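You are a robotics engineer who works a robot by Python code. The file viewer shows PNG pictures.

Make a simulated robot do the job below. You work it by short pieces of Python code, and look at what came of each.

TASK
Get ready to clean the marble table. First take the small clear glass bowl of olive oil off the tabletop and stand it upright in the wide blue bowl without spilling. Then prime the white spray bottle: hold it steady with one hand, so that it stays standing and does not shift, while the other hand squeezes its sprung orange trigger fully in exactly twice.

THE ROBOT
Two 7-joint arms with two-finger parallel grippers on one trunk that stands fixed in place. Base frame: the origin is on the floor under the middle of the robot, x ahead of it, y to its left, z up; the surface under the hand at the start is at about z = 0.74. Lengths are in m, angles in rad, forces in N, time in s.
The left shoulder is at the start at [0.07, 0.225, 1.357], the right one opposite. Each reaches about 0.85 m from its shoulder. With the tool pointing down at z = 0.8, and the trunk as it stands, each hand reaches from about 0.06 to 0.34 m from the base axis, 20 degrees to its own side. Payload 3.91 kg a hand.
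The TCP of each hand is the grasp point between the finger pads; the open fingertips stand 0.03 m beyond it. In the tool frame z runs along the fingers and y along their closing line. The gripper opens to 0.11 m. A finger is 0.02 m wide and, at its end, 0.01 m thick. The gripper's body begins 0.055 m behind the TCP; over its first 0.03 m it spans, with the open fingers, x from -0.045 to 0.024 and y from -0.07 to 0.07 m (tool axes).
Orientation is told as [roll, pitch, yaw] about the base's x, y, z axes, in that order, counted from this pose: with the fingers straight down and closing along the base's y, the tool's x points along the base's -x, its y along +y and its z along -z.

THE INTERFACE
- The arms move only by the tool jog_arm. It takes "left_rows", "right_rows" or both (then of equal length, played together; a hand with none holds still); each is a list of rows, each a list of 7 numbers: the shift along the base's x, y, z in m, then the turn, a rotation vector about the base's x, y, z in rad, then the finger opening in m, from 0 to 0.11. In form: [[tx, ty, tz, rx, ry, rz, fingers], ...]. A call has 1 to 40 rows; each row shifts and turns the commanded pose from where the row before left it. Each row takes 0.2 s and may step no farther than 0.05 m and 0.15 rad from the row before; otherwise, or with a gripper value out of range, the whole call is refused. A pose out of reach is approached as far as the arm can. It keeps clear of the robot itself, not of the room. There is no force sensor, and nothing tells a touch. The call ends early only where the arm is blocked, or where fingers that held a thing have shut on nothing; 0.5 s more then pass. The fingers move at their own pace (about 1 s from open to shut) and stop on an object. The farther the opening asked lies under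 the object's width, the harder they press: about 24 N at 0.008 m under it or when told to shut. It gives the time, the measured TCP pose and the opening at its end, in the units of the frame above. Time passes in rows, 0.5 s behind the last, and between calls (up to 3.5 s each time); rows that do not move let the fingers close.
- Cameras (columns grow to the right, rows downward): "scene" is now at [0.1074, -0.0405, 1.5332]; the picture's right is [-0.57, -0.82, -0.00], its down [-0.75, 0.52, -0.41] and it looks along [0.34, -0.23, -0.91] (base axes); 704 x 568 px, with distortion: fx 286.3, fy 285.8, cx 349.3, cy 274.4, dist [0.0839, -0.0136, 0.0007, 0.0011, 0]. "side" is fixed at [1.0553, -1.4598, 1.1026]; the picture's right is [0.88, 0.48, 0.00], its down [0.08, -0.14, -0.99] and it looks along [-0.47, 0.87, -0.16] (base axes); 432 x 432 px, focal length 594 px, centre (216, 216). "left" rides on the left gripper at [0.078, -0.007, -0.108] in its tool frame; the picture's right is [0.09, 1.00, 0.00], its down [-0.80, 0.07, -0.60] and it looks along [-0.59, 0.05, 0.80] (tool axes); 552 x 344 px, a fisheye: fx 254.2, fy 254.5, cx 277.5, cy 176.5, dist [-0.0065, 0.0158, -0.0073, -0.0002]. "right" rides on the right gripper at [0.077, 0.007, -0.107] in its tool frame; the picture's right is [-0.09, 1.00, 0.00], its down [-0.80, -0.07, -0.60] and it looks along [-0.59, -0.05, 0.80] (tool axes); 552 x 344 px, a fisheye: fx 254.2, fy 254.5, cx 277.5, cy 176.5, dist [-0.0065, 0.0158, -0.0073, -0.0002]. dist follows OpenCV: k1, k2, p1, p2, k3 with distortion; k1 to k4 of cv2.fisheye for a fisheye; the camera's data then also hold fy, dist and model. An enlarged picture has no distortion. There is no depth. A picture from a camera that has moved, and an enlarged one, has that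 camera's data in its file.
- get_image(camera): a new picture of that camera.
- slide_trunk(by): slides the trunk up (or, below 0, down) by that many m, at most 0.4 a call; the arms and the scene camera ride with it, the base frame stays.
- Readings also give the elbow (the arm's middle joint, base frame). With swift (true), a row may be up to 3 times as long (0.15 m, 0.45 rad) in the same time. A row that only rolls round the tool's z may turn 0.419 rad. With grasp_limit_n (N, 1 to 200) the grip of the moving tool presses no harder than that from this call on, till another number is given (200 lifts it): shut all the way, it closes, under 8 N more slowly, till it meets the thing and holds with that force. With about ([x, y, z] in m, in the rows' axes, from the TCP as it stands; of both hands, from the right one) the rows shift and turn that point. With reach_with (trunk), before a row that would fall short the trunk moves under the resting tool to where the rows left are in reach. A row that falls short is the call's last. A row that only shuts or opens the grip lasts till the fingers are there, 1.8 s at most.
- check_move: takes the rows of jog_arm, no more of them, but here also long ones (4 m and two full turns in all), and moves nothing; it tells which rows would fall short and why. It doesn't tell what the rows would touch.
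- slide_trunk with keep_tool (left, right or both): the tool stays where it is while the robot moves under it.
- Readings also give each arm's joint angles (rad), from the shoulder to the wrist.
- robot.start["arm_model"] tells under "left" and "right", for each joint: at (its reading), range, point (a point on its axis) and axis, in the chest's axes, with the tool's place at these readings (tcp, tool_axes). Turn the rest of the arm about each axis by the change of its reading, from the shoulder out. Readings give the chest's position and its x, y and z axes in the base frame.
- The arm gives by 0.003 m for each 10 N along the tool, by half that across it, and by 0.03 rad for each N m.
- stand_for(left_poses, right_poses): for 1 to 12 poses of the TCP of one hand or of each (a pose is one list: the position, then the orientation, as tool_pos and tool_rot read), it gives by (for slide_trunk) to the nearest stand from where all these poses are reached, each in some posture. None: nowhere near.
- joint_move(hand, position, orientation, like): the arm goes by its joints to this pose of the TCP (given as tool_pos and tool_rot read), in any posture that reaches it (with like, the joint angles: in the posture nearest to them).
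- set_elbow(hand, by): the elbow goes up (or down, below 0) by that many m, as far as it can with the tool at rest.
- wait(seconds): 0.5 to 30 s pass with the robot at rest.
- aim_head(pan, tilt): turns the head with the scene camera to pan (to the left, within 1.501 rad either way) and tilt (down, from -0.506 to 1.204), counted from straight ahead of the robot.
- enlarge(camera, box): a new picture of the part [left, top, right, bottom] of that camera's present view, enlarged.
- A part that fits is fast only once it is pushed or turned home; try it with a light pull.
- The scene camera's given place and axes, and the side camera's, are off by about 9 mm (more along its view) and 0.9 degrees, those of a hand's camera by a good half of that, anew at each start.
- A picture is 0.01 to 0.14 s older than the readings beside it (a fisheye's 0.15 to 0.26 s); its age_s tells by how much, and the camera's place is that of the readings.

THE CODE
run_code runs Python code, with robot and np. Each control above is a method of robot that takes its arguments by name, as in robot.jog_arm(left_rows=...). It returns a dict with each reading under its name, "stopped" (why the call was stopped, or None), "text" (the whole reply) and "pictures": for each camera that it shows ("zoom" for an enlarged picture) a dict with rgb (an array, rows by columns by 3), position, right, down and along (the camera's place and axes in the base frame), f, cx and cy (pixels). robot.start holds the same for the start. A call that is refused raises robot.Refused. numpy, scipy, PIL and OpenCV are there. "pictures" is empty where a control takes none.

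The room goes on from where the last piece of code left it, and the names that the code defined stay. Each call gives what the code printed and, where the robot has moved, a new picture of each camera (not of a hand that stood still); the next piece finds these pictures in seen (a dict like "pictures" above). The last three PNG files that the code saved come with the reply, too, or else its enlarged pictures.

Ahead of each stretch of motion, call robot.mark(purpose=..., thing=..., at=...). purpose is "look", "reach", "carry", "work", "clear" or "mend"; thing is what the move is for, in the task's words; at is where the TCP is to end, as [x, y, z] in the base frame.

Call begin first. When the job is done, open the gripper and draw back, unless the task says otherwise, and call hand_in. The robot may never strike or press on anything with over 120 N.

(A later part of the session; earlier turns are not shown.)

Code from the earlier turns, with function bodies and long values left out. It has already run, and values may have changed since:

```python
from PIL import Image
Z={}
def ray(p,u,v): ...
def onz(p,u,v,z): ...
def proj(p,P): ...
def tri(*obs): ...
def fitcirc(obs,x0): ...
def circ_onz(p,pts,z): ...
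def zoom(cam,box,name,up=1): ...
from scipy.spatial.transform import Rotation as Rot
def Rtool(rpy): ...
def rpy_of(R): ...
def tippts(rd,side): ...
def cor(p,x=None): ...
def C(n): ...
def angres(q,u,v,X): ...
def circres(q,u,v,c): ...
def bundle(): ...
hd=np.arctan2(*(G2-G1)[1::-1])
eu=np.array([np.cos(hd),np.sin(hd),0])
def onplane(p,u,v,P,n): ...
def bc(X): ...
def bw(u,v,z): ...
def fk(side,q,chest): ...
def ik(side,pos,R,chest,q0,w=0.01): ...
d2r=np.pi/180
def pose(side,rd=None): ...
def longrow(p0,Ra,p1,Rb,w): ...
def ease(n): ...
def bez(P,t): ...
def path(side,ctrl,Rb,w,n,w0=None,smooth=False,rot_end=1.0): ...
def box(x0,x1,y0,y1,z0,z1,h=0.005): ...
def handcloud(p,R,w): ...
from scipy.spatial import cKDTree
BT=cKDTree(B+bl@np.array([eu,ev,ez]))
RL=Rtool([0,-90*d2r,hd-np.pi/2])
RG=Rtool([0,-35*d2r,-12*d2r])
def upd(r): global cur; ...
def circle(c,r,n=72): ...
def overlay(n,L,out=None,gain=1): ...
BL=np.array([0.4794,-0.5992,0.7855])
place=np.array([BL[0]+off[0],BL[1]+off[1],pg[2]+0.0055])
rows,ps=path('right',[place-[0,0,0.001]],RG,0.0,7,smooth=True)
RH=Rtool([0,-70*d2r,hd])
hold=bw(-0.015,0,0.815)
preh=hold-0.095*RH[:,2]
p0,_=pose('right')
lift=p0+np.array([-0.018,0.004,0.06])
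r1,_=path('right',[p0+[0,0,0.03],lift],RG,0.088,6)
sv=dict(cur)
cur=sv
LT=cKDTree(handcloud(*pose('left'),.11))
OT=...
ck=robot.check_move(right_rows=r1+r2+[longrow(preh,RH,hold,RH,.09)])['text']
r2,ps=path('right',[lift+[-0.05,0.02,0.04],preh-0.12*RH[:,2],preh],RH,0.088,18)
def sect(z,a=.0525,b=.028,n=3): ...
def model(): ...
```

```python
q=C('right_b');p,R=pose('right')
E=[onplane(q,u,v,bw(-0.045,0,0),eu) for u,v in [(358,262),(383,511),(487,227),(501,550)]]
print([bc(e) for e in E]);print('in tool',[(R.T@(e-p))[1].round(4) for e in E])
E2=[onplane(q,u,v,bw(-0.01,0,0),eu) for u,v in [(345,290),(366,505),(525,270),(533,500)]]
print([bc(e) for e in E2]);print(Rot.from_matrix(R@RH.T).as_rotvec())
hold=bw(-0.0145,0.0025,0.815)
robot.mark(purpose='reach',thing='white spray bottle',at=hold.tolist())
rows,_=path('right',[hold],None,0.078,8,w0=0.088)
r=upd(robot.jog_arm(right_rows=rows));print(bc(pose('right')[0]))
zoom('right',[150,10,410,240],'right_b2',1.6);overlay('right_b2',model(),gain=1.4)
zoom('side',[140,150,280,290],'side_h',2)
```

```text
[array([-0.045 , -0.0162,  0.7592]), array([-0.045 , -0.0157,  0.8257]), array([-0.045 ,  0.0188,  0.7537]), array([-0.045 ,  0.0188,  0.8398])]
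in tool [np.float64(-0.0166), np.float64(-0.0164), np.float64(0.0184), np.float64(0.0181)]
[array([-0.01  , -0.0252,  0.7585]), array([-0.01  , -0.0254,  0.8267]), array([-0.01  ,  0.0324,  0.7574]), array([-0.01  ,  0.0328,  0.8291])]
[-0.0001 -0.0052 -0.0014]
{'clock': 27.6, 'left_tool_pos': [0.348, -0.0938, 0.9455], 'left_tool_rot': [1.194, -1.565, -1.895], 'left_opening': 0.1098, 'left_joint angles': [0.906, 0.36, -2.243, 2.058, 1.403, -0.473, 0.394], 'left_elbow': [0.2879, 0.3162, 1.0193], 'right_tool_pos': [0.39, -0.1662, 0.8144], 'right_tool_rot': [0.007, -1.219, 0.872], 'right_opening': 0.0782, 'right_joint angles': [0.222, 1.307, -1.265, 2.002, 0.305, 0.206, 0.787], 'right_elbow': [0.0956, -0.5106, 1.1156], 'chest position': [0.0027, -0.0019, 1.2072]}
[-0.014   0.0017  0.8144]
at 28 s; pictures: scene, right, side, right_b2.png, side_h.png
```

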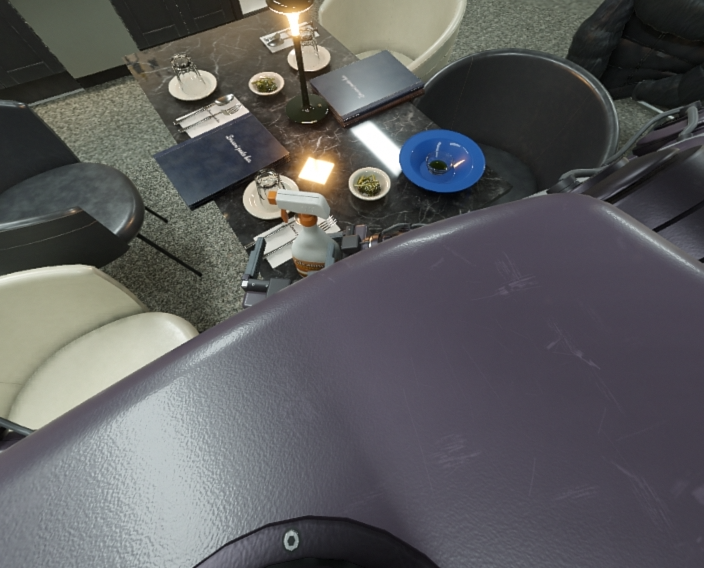

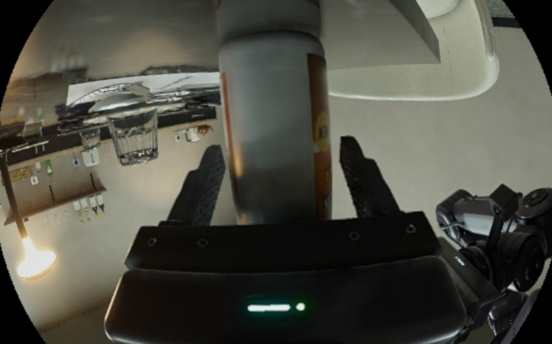

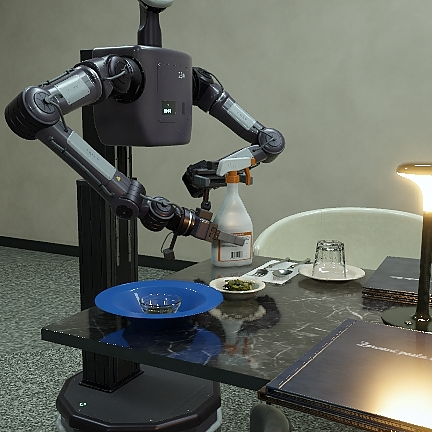

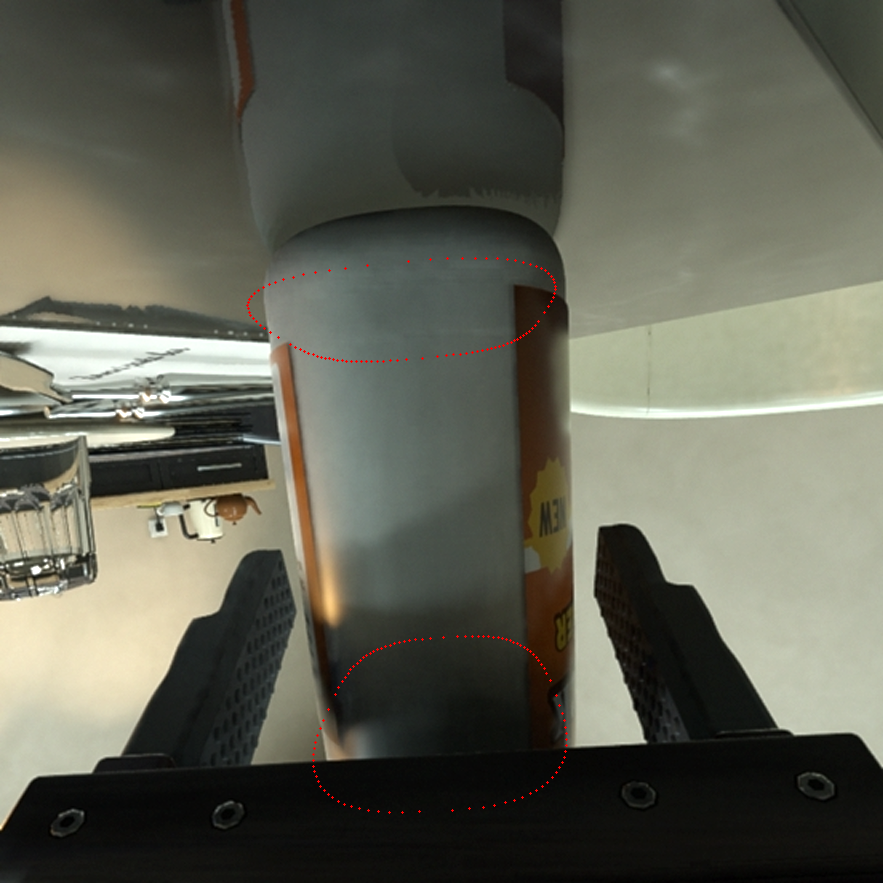

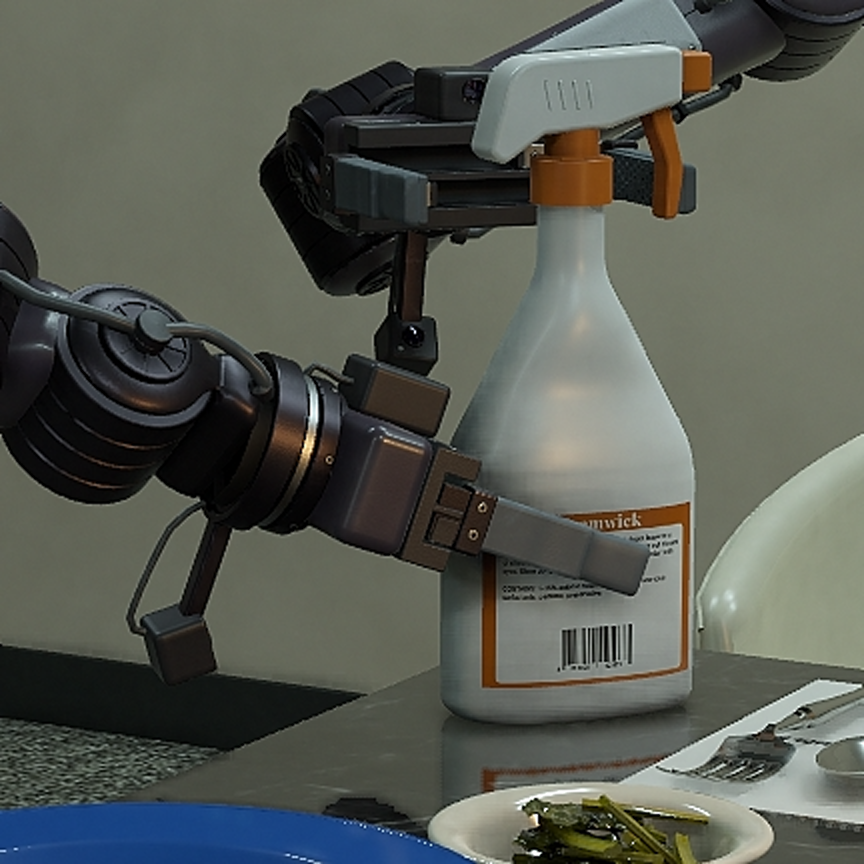

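```python
r=upd(robot.jog_arm(right_rows=[[0,0,0,0,0,0,0.0]],grasp_limit_n=20))
def diffimg(a,b,out):
    A=Z[a]['rgb'].mean(2);Bb=Z[b]['rgb'].mean(2)
    Image.fromarray(np.clip(np.dstack([A,Bb,Bb])*1.4,0,255).astype(np.uint8)).save(out+'.png')
zoom('side',[195,150,275,270],'side_held',2.5);diffimg('side_ref','side_held','side_held')
zoom('scene',[255,180,355,285],'scene_held',1.3);diffimg('scene_ref','scene_held','scene_held')
zoom('left',[185,70,345,210],'left_b2',1.6);overlay('left_b2',model())
p,R=pose('left');print(bc(p),Rot.from_matrix(R@RL.T).as_rotvec())
rows,_=path('left',[bw(0.016,0.012,0.944)],None,0.08,8,w0=0.11)
print(robot.check_move(left_rows=rows+[[*(-0.012*eu),0,0,0,0.05]])['text'])
```

```text
{'clock': 29.0, 'left_tool_pos': [0.3481, -0.0937, 0.9455], 'left_tool_rot': [1.211, -1.566, -1.915], 'left_opening': 0.1098, 'left_joint angles': [0.906, 0.36, -2.243, 2.059, 1.403, -0.473, 0.394], 'left_elbow': [0.2879, 0.3162, 1.0193], 'right_tool_pos': [0.3897, -0.1663, 0.814], 'right_tool_rot': [-0.002, -1.218, 0.879], 'right_opening': 0.056, 'right_joint angles': [0.22, 1.307, -1.265, 2.002, 0.307, 0.206, 0.784], 'right_elbow': [0.0956, -0.5106, 1.1156], 'chest position': [0.0028, -0.0018, 1.2072]}
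[0.0148 0.0804 0.9455] [ 0.0045 -0.0016 -0.0083]
every row is in reach
at 29 s; pictures: scene, right, side, side_held.png, scene_held.png, left_b2.png
```

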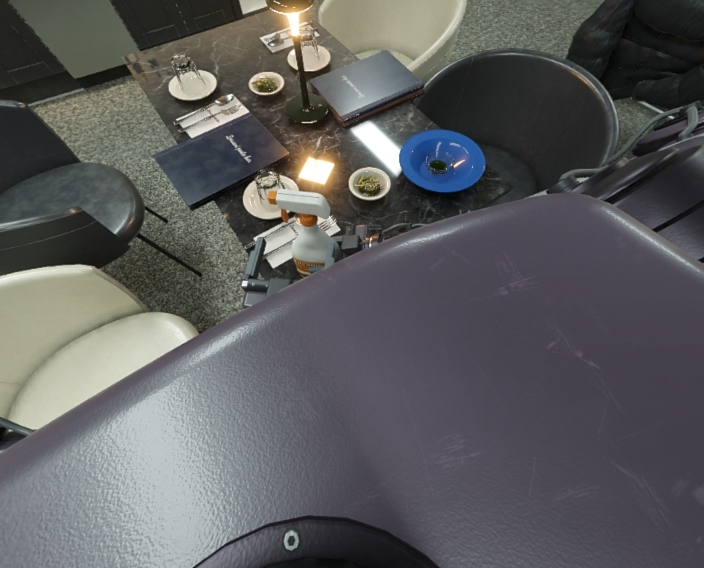

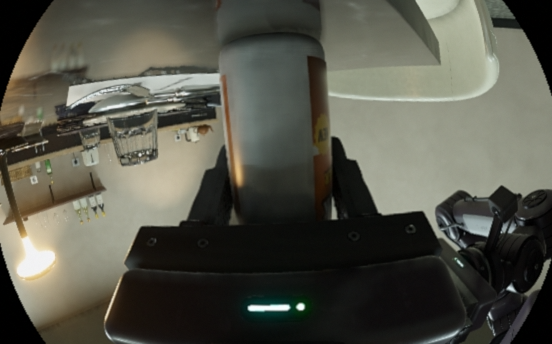

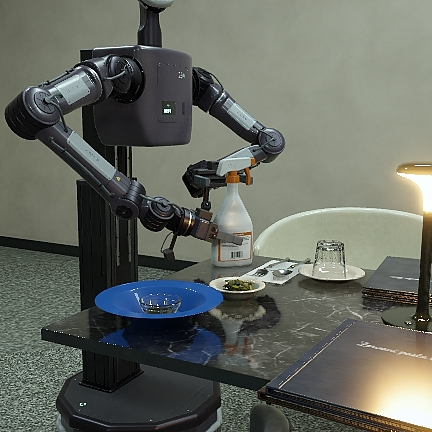

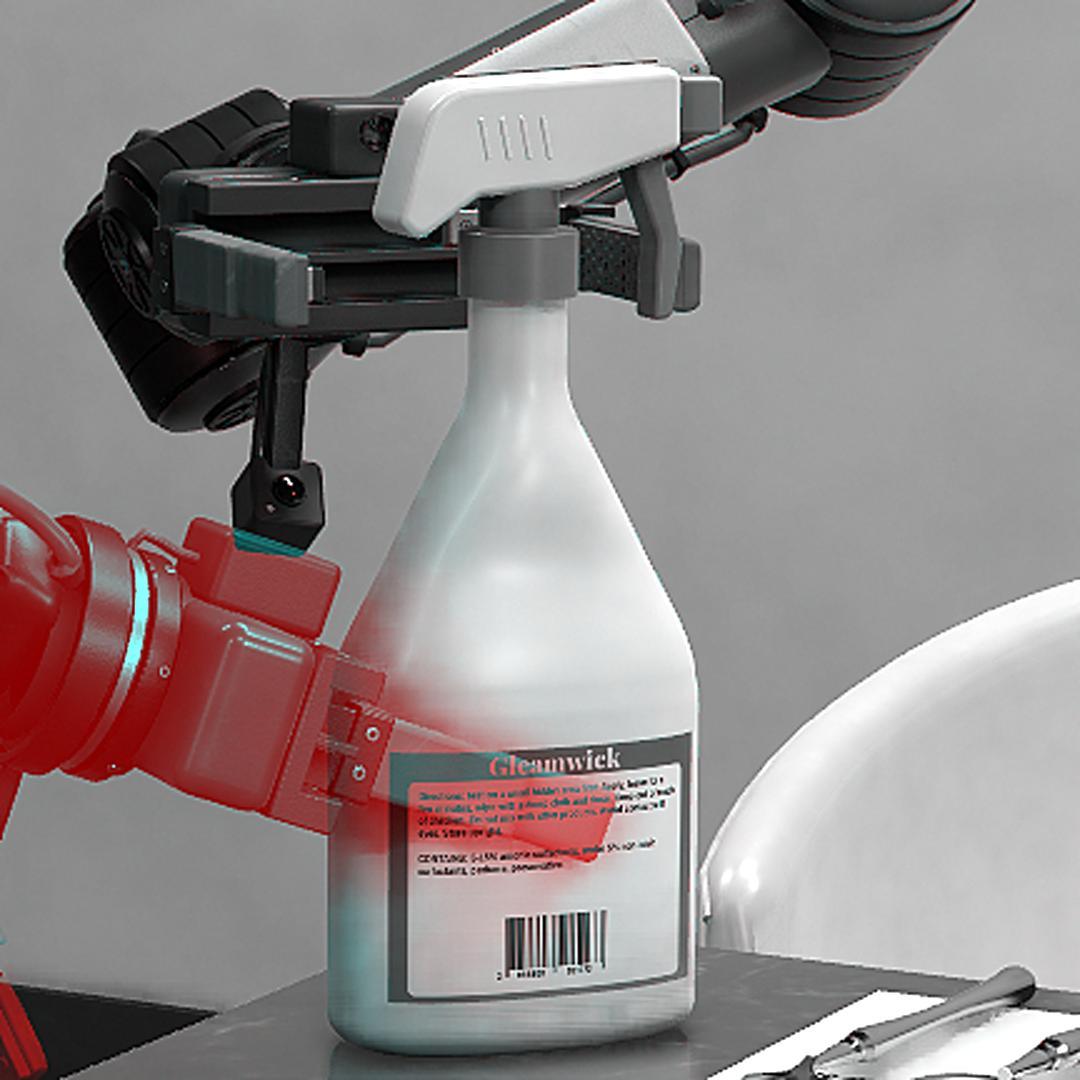

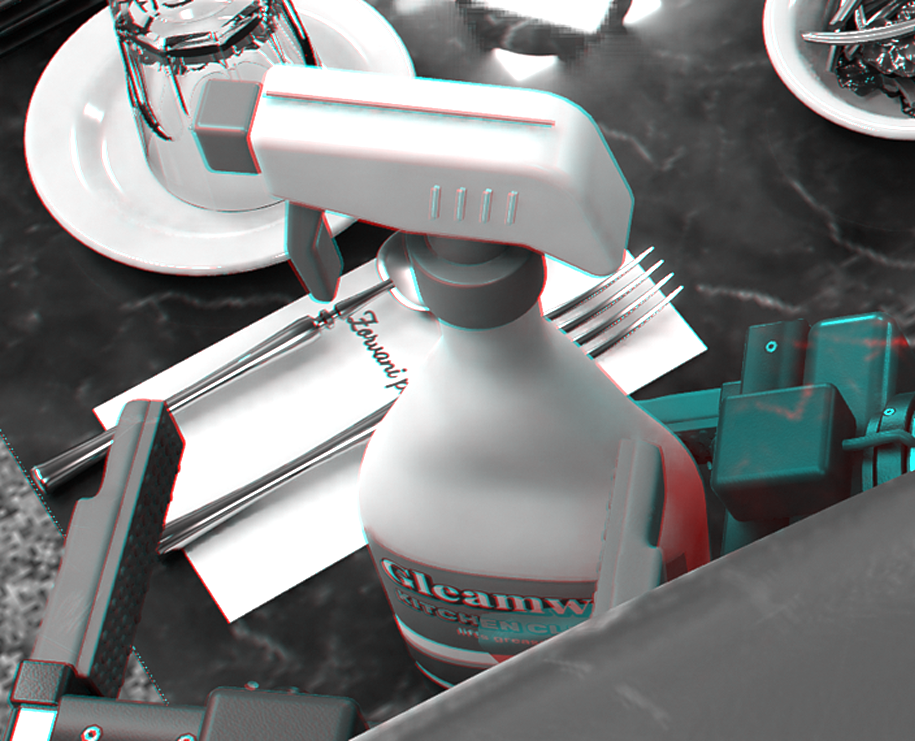

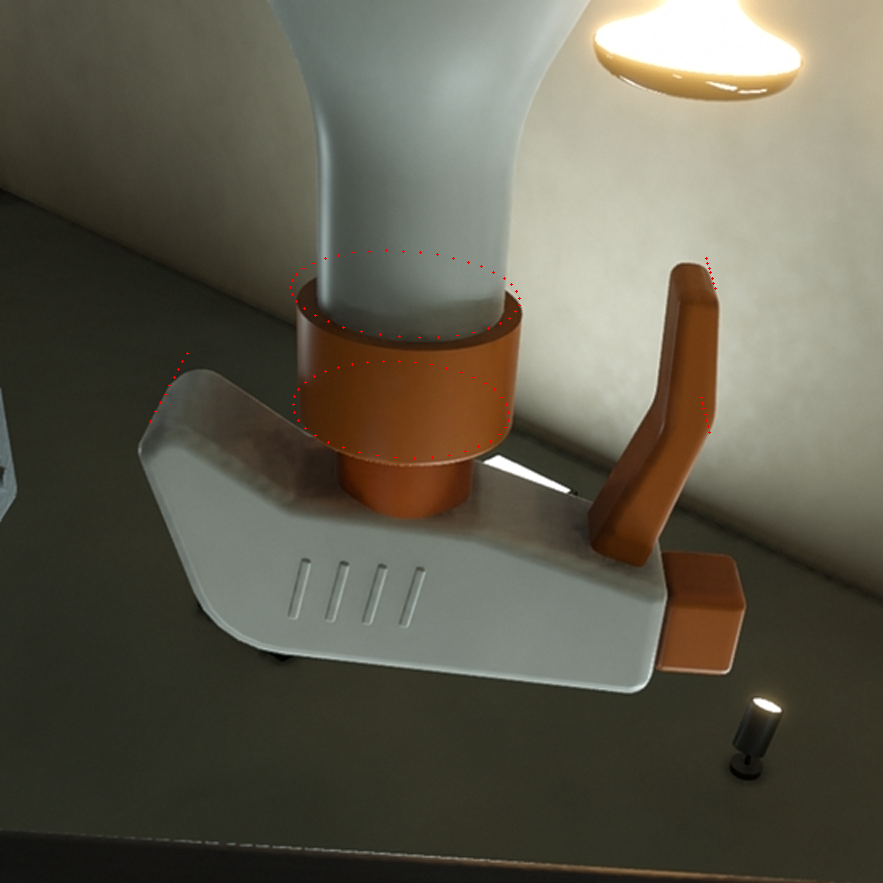

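```python
sq=bw(0.015,0.013,0.944)
robot.mark(purpose='reach',thing='sprung orange trigger of the white spray bottle',at=sq.tolist())
rows,_=path('left',[sq],None,0.072,8,w0=0.11)
r=upd(robot.jog_arm(left_rows=rows));print(bc(pose('left')[0]))
zoom('side',[200,145,272,217],'side_t0',2)
zoom('scene',[255,175,345,255],'scene_t0',1.3)
zoom('left',[190,90,370,240],'left_t0',1.6);overlay('left_t0',model()[2:])
```

```text
{'clock': 31.4, 'left_tool_pos': [0.3997, -0.1358, 0.9449], 'left_tool_rot': [-1.569, -1.571, 0.871], 'left_opening': 0.0716, 'left_joint angles': [0.857, 0.319, -2.018, 1.895, 1.147, -0.508, 0.531], 'left_elbow': [0.285, 0.3019, 1.0115], 'right_tool_pos': [0.3897, -0.1663, 0.814], 'right_tool_rot': [-0.001, -1.22, 0.88], 'right_opening': 0.056, 'right_joint angles': [0.22, 1.307, -1.265, 2.0, 0.307, 0.206, 0.782], 'right_elbow': [0.0956, -0.5106, 1.1156], 'chest position': [0.003, -0.002, 1.2075]}
[0.0156 0.0138 0.9449]
at 31 s; pictures: scene, left, side, side_t0.png, scene_t0.png, left_t0.png
```

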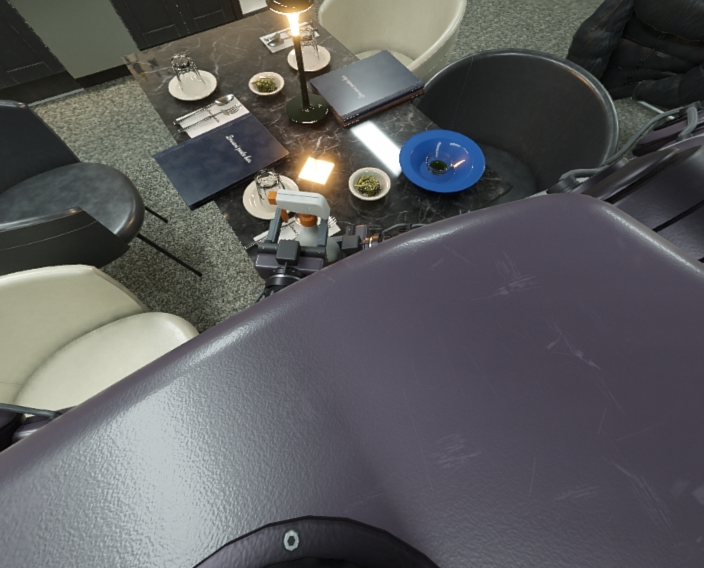

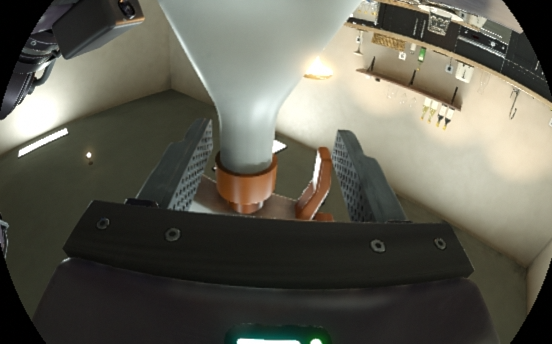

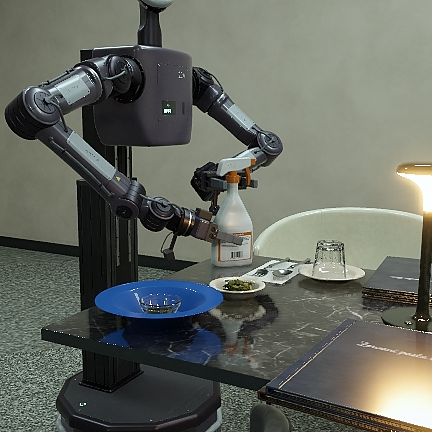

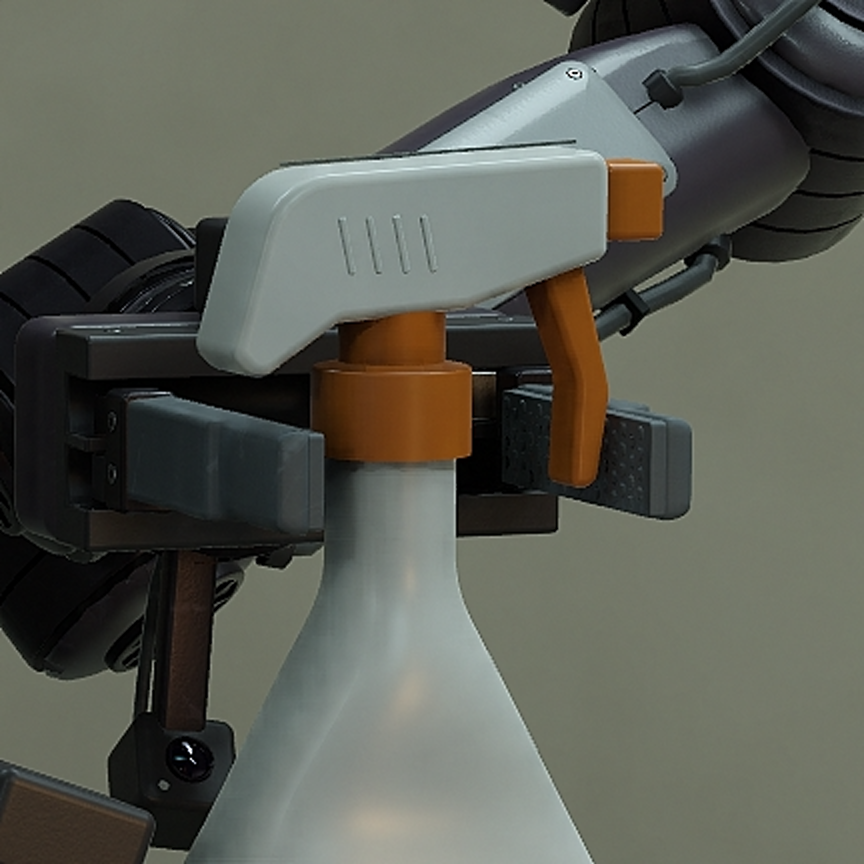

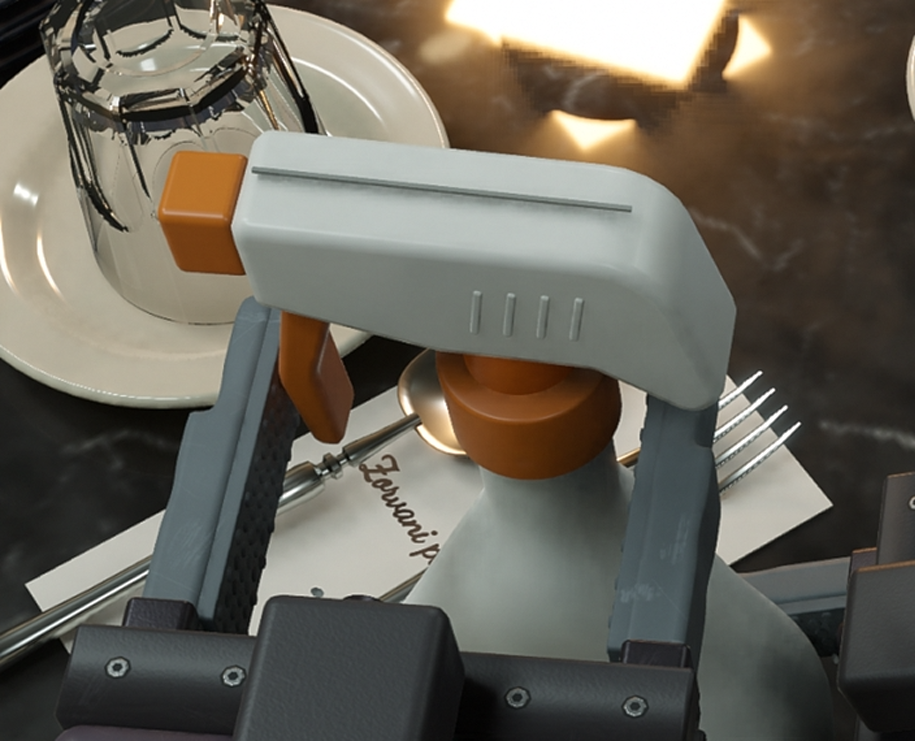

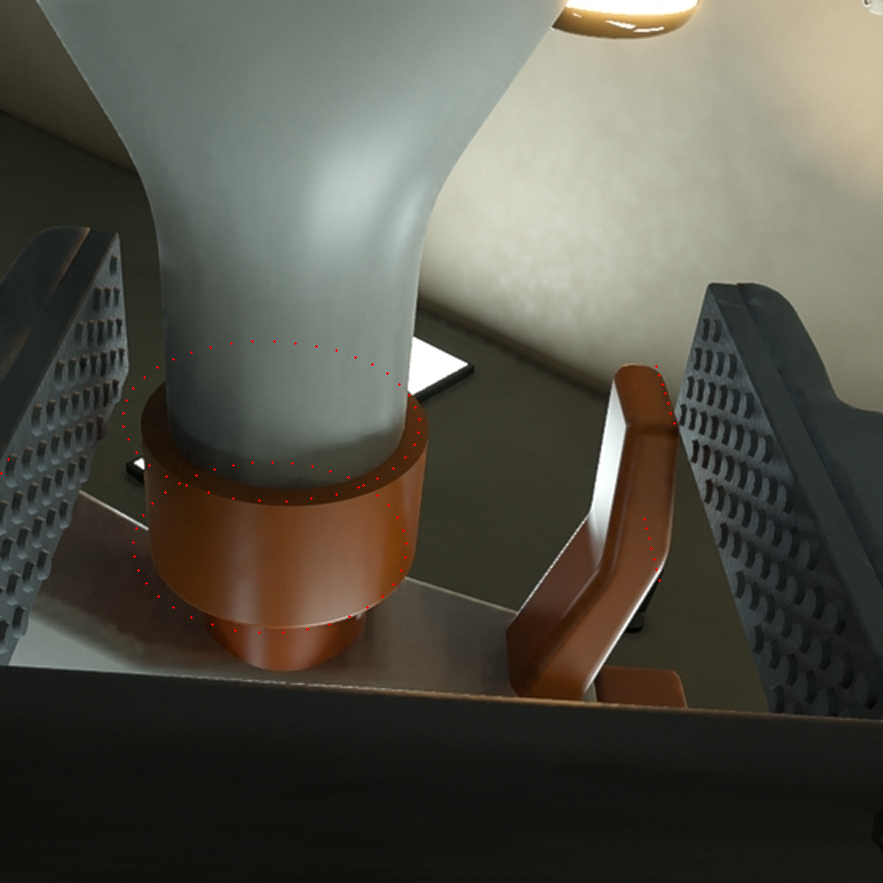

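```python
robot.mark(purpose='work',thing='sprung orange trigger of the white spray bottle',at=(sq-0.007*eu).tolist())
def srows(ws,ds): return [[*map(float,-d*eu),0,0,0,w] for w,d in zip(ws,ds)]
r=upd(robot.jog_arm(left_rows=srows([.066,.060,.056,.052,.048,.044,.044],[0,0,0,.0012,.0015,.0015,.0015])));print(bc(pose('left')[0]))
zoom('side',[200,145,272,217],'side_t1',2);diffimg('side_t0','side_t1','d1')
zoom('left',[190,90,370,240],'left_t1',1.6)
```

```text
{'clock': 33.9, 'left_tool_pos': [0.3965, -0.1408, 0.9451], 'left_tool_rot': [-2.991, -1.567, 2.295], 'left_opening': 0.0505, 'left_joint angles': [0.843, 0.305, -2.016, 1.888, 1.155, -0.504, 0.515], 'left_elbow': [0.2827, 0.2994, 1.0051], 'right_tool_pos': [0.39, -0.166, 0.8142], 'right_tool_rot': [-0.003, -1.222, 0.881], 'right_opening': 0.056, 'right_joint angles': [0.218, 1.306, -1.265, 2.0, 0.309, 0.209, 0.782], 'right_elbow': [0.0956, -0.5106, 1.1156], 'chest position': [0.0031, -0.0019, 1.2075]}
[0.0097 0.013  0.9451]
at 34 s; pictures: scene, left, side, side_t1.png, d1.png, left_t1.png
```

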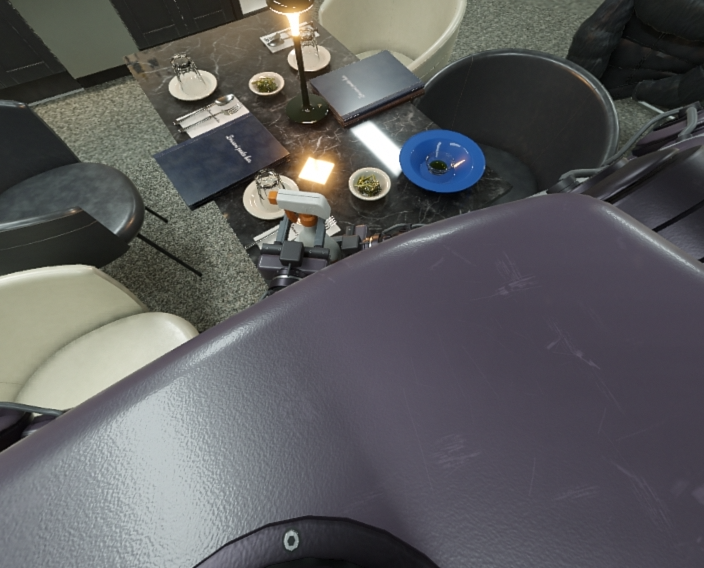

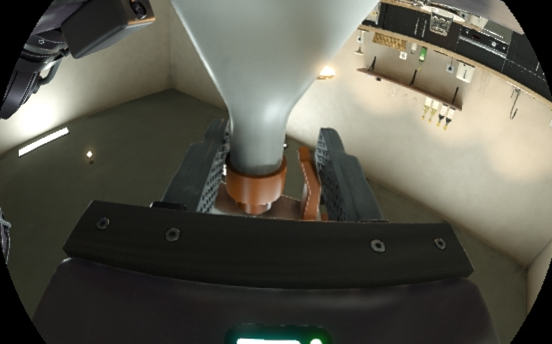

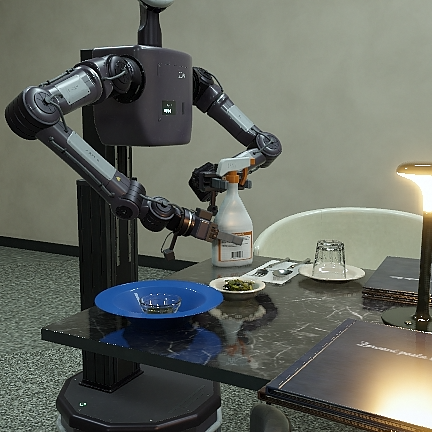

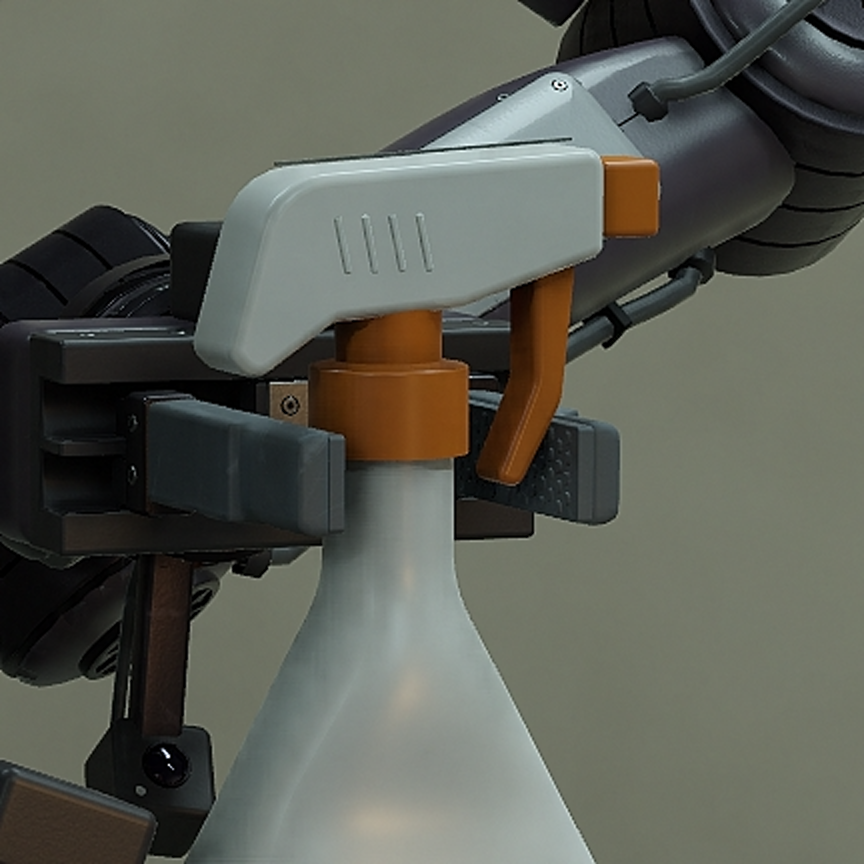

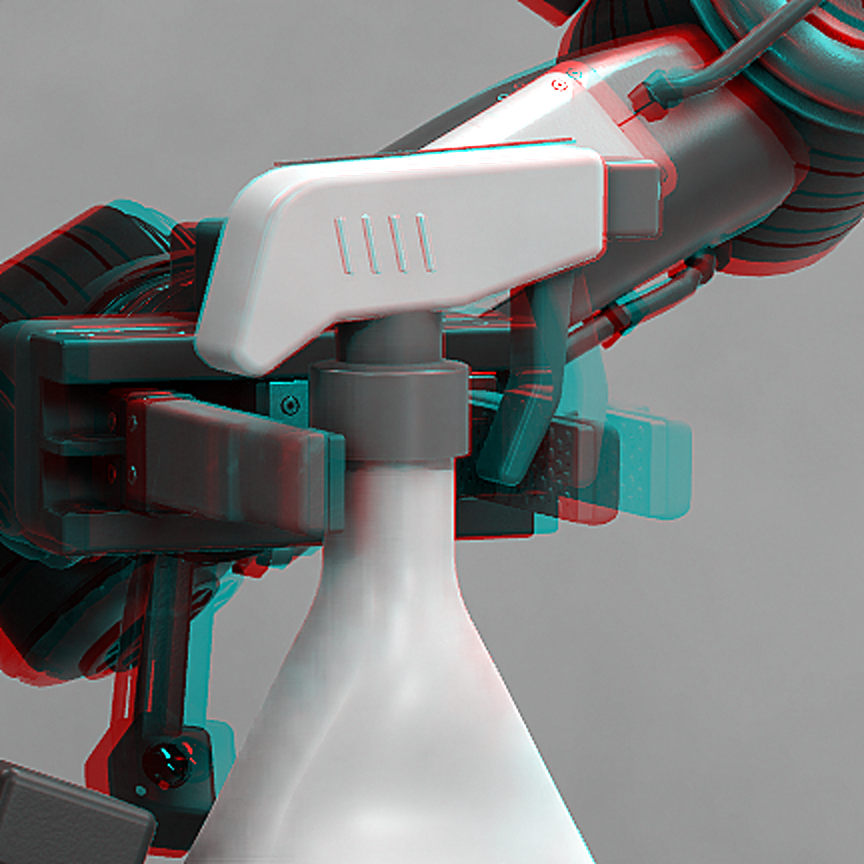

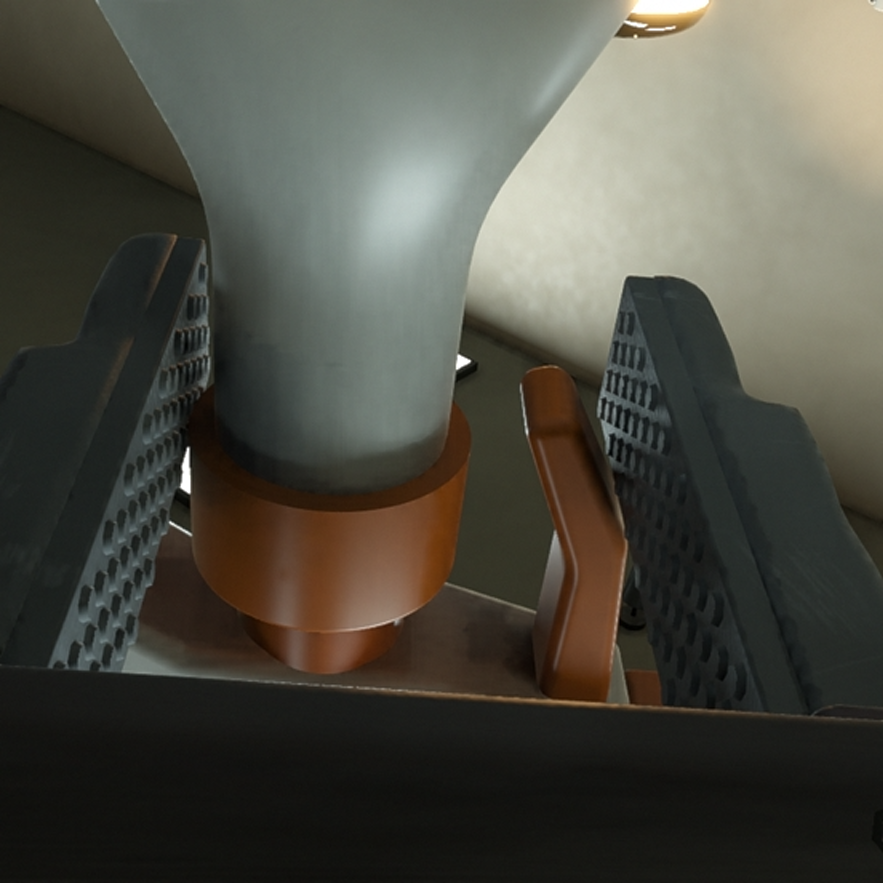

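```python
r=upd(robot.jog_arm(left_rows=srows([.034],[0])));print(bc(pose('left')[0]))
zoom('side',[200,145,272,217],'side_t2',2);diffimg('side_t1','side_t2','d2')
zoom('left',[190,90,370,240],'left_t2',1.6);diffimg('left_t1','left_t2','d3')
def trig(n):
    im=Z[n]['rgb'].astype(float);m=(im[...,0]>1.5*im[...,1])&(im[...,0]>2.5*im[...,2])&(im[...,0]>45)
    cap=np.mean([np.where(m[y,:490])[0].max() for y in range(375,395)])
    ys=np.arange(412,468);xs=np.array([np.where(m[y,:640])[0].max() for y in ys])
    y2=np.arange(285,370);x2=np.array([np.where(m[y,:640])[0].max() for y in y2])
    return dict(cap=round(cap,1),tip_rel=round(xs[-10:].mean()-cap,1),a_low=round(np.arctan(np.polyfit(ys,xs,1)[0]/.92),3),a_up=round(np.arctan(np.polyfit(y2,x2,1)[0]/.92),3))
for n in ('side_t0','side_t1','side_t2'): print(n,trig(n))
```

```text
{'clock': 34.5, 'left_tool_pos': [0.3968, -0.1411, 0.945], 'left_tool_rot': [-1.941, -1.567, 1.243], 'left_opening': 0.0504, 'left_joint angles': [0.843, 0.305, -2.014, 1.888, 1.154, -0.506, 0.518], 'left_elbow': [0.2827, 0.2994, 1.0051], 'right_tool_pos': [0.3902, -0.1661, 0.8142], 'right_tool_rot': [0.0, -1.221, 0.876], 'right_opening': 0.056, 'right_joint angles': [0.22, 1.307, -1.265, 2.0, 0.307, 0.209, 0.784], 'right_elbow': [0.0956, -0.5106, 1.1156], 'chest position': [0.0031, -0.0015, 1.2075]}
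[0.0097 0.0126 0.945 ]
side_t0 {'cap': np.float64(472.6), 'tip_rel': np.float64(125.5), 'a_low': np.float64(-0.159), 'a_up': np.float64(0.226)}
side_t1 {'cap': np.float64(467.4), 'tip_rel': np.float64(62.6), 'a_low': np.float64(-0.473), 'a_up': np.float64(-0.122)}
side_t2 {'cap': np.float64(467.8), 'tip_rel': np.float64(63.1), 'a_low': np.float64(-0.475), 'a_up': np.float64(-0.121)}
at 35 s; pictures: scene, left, side, d2.png, left_t2.png, d3.png
```

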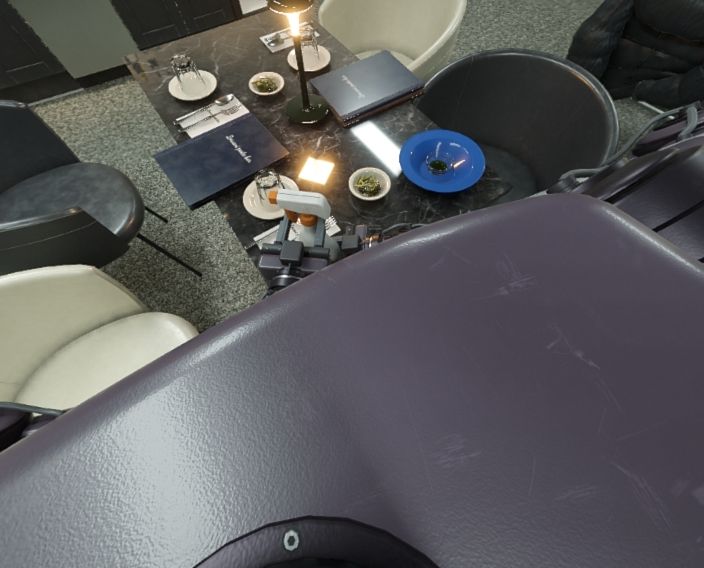

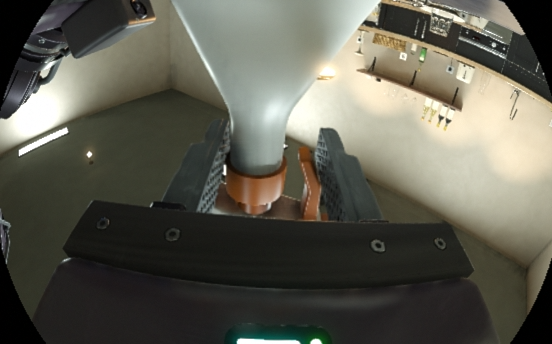

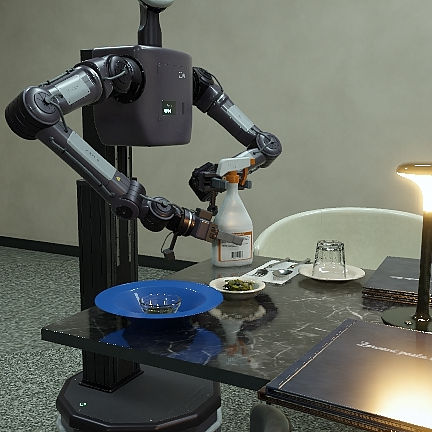

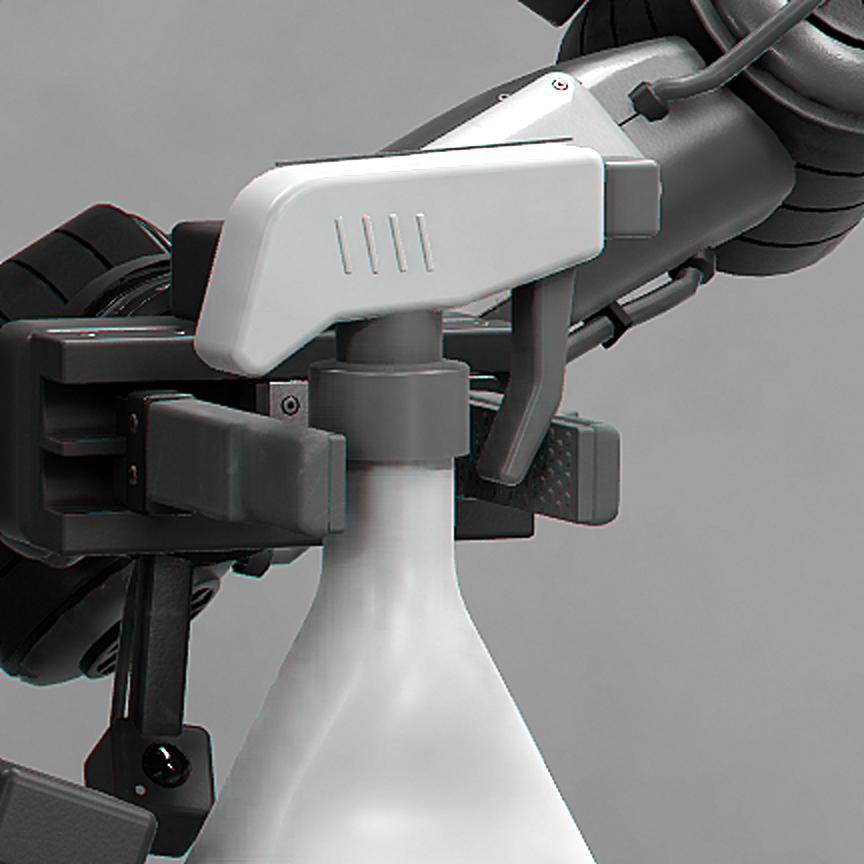

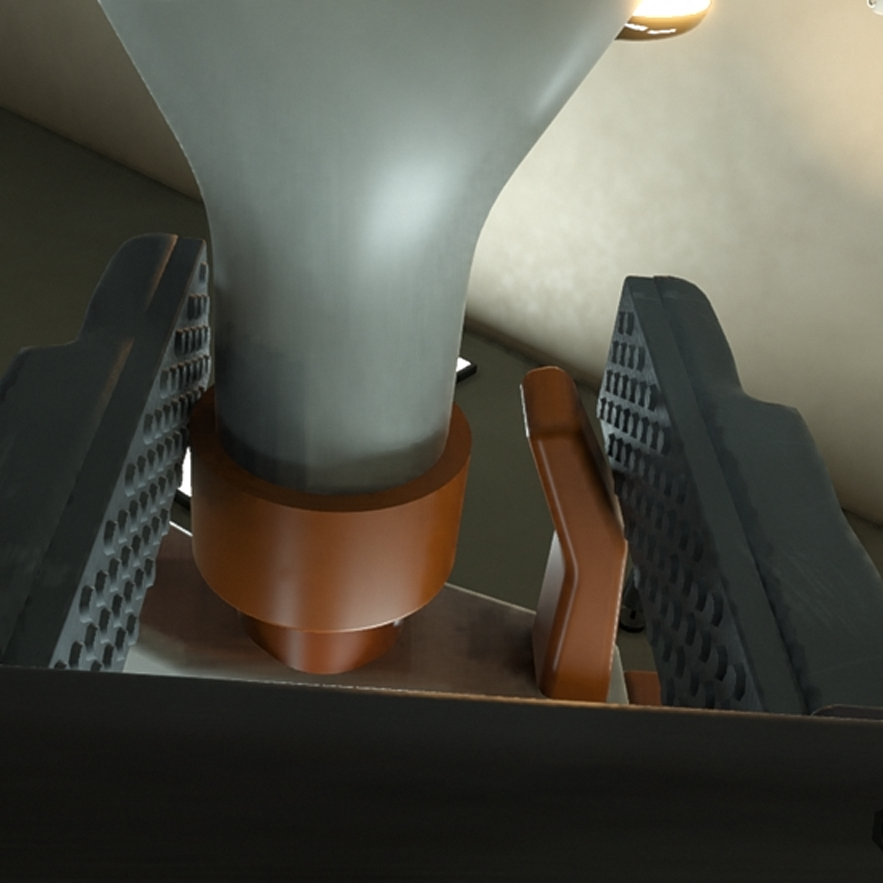

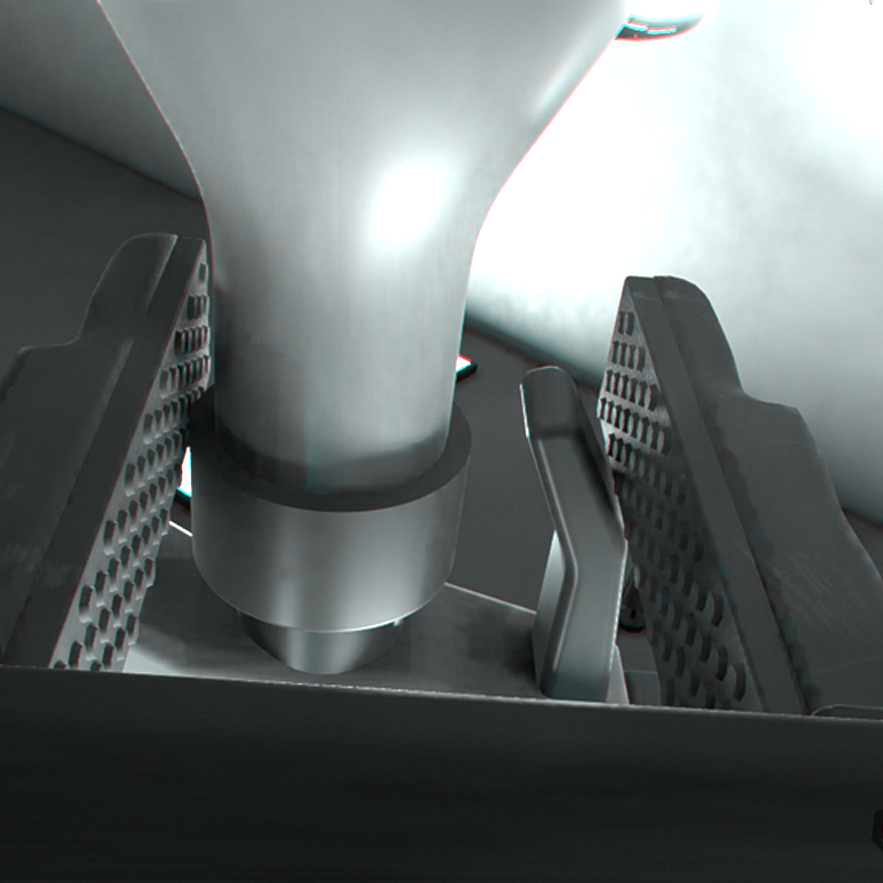

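```python
zoom('side',[200,145,272,217],'side_t2b',2);print(trig('side_t2b'))
r=upd(robot.jog_arm(left_rows=srows([.0475,.0475],[0,0])));print(bc(pose('left')[0]))
zoom('side',[200,145,272,217],'side_t3',2);print(trig('side_t3'))
zoom('left',[190,90,370,240],'left_t3',1.6);diffimg('left_t2','left_t3','d3')
```

```text
{'cap': np.float64(467.9), 'tip_rel': np.float64(63.1), 'a_low': np.float64(-0.476), 'a_up': np.float64(-0.119)}
{'clock': 35.1, 'left_tool_pos': [0.3965, -0.1408, 0.945], 'left_tool_rot': [-1.584, -1.565, 0.888], 'left_opening': 0.0513, 'left_joint angles': [0.843, 0.307, -2.014, 1.89, 1.154, -0.506, 0.518], 'left_elbow': [0.2827, 0.2994, 1.0051], 'right_tool_pos': [0.39, -0.1661, 0.8143], 'right_tool_rot': [-0.003, -1.221, 0.88], 'right_opening': 0.056, 'right_joint angles': [0.218, 1.307, -1.265, 2.0, 0.309, 0.208, 0.782], 'right_elbow': [0.0956, -0.5106, 1.1156], 'chest position': [0.0031, -0.0016, 1.2075]}
[0.0097 0.013  0.945 ]
{'cap': np.float64(465.6), 'tip_rel': np.float64(68.0), 'a_low': np.float64(-0.446), 'a_up': np.float64(-0.092)}
at 35 s; pictures: scene, left, side, side_t3.png, left_t3.png, d3.png
```

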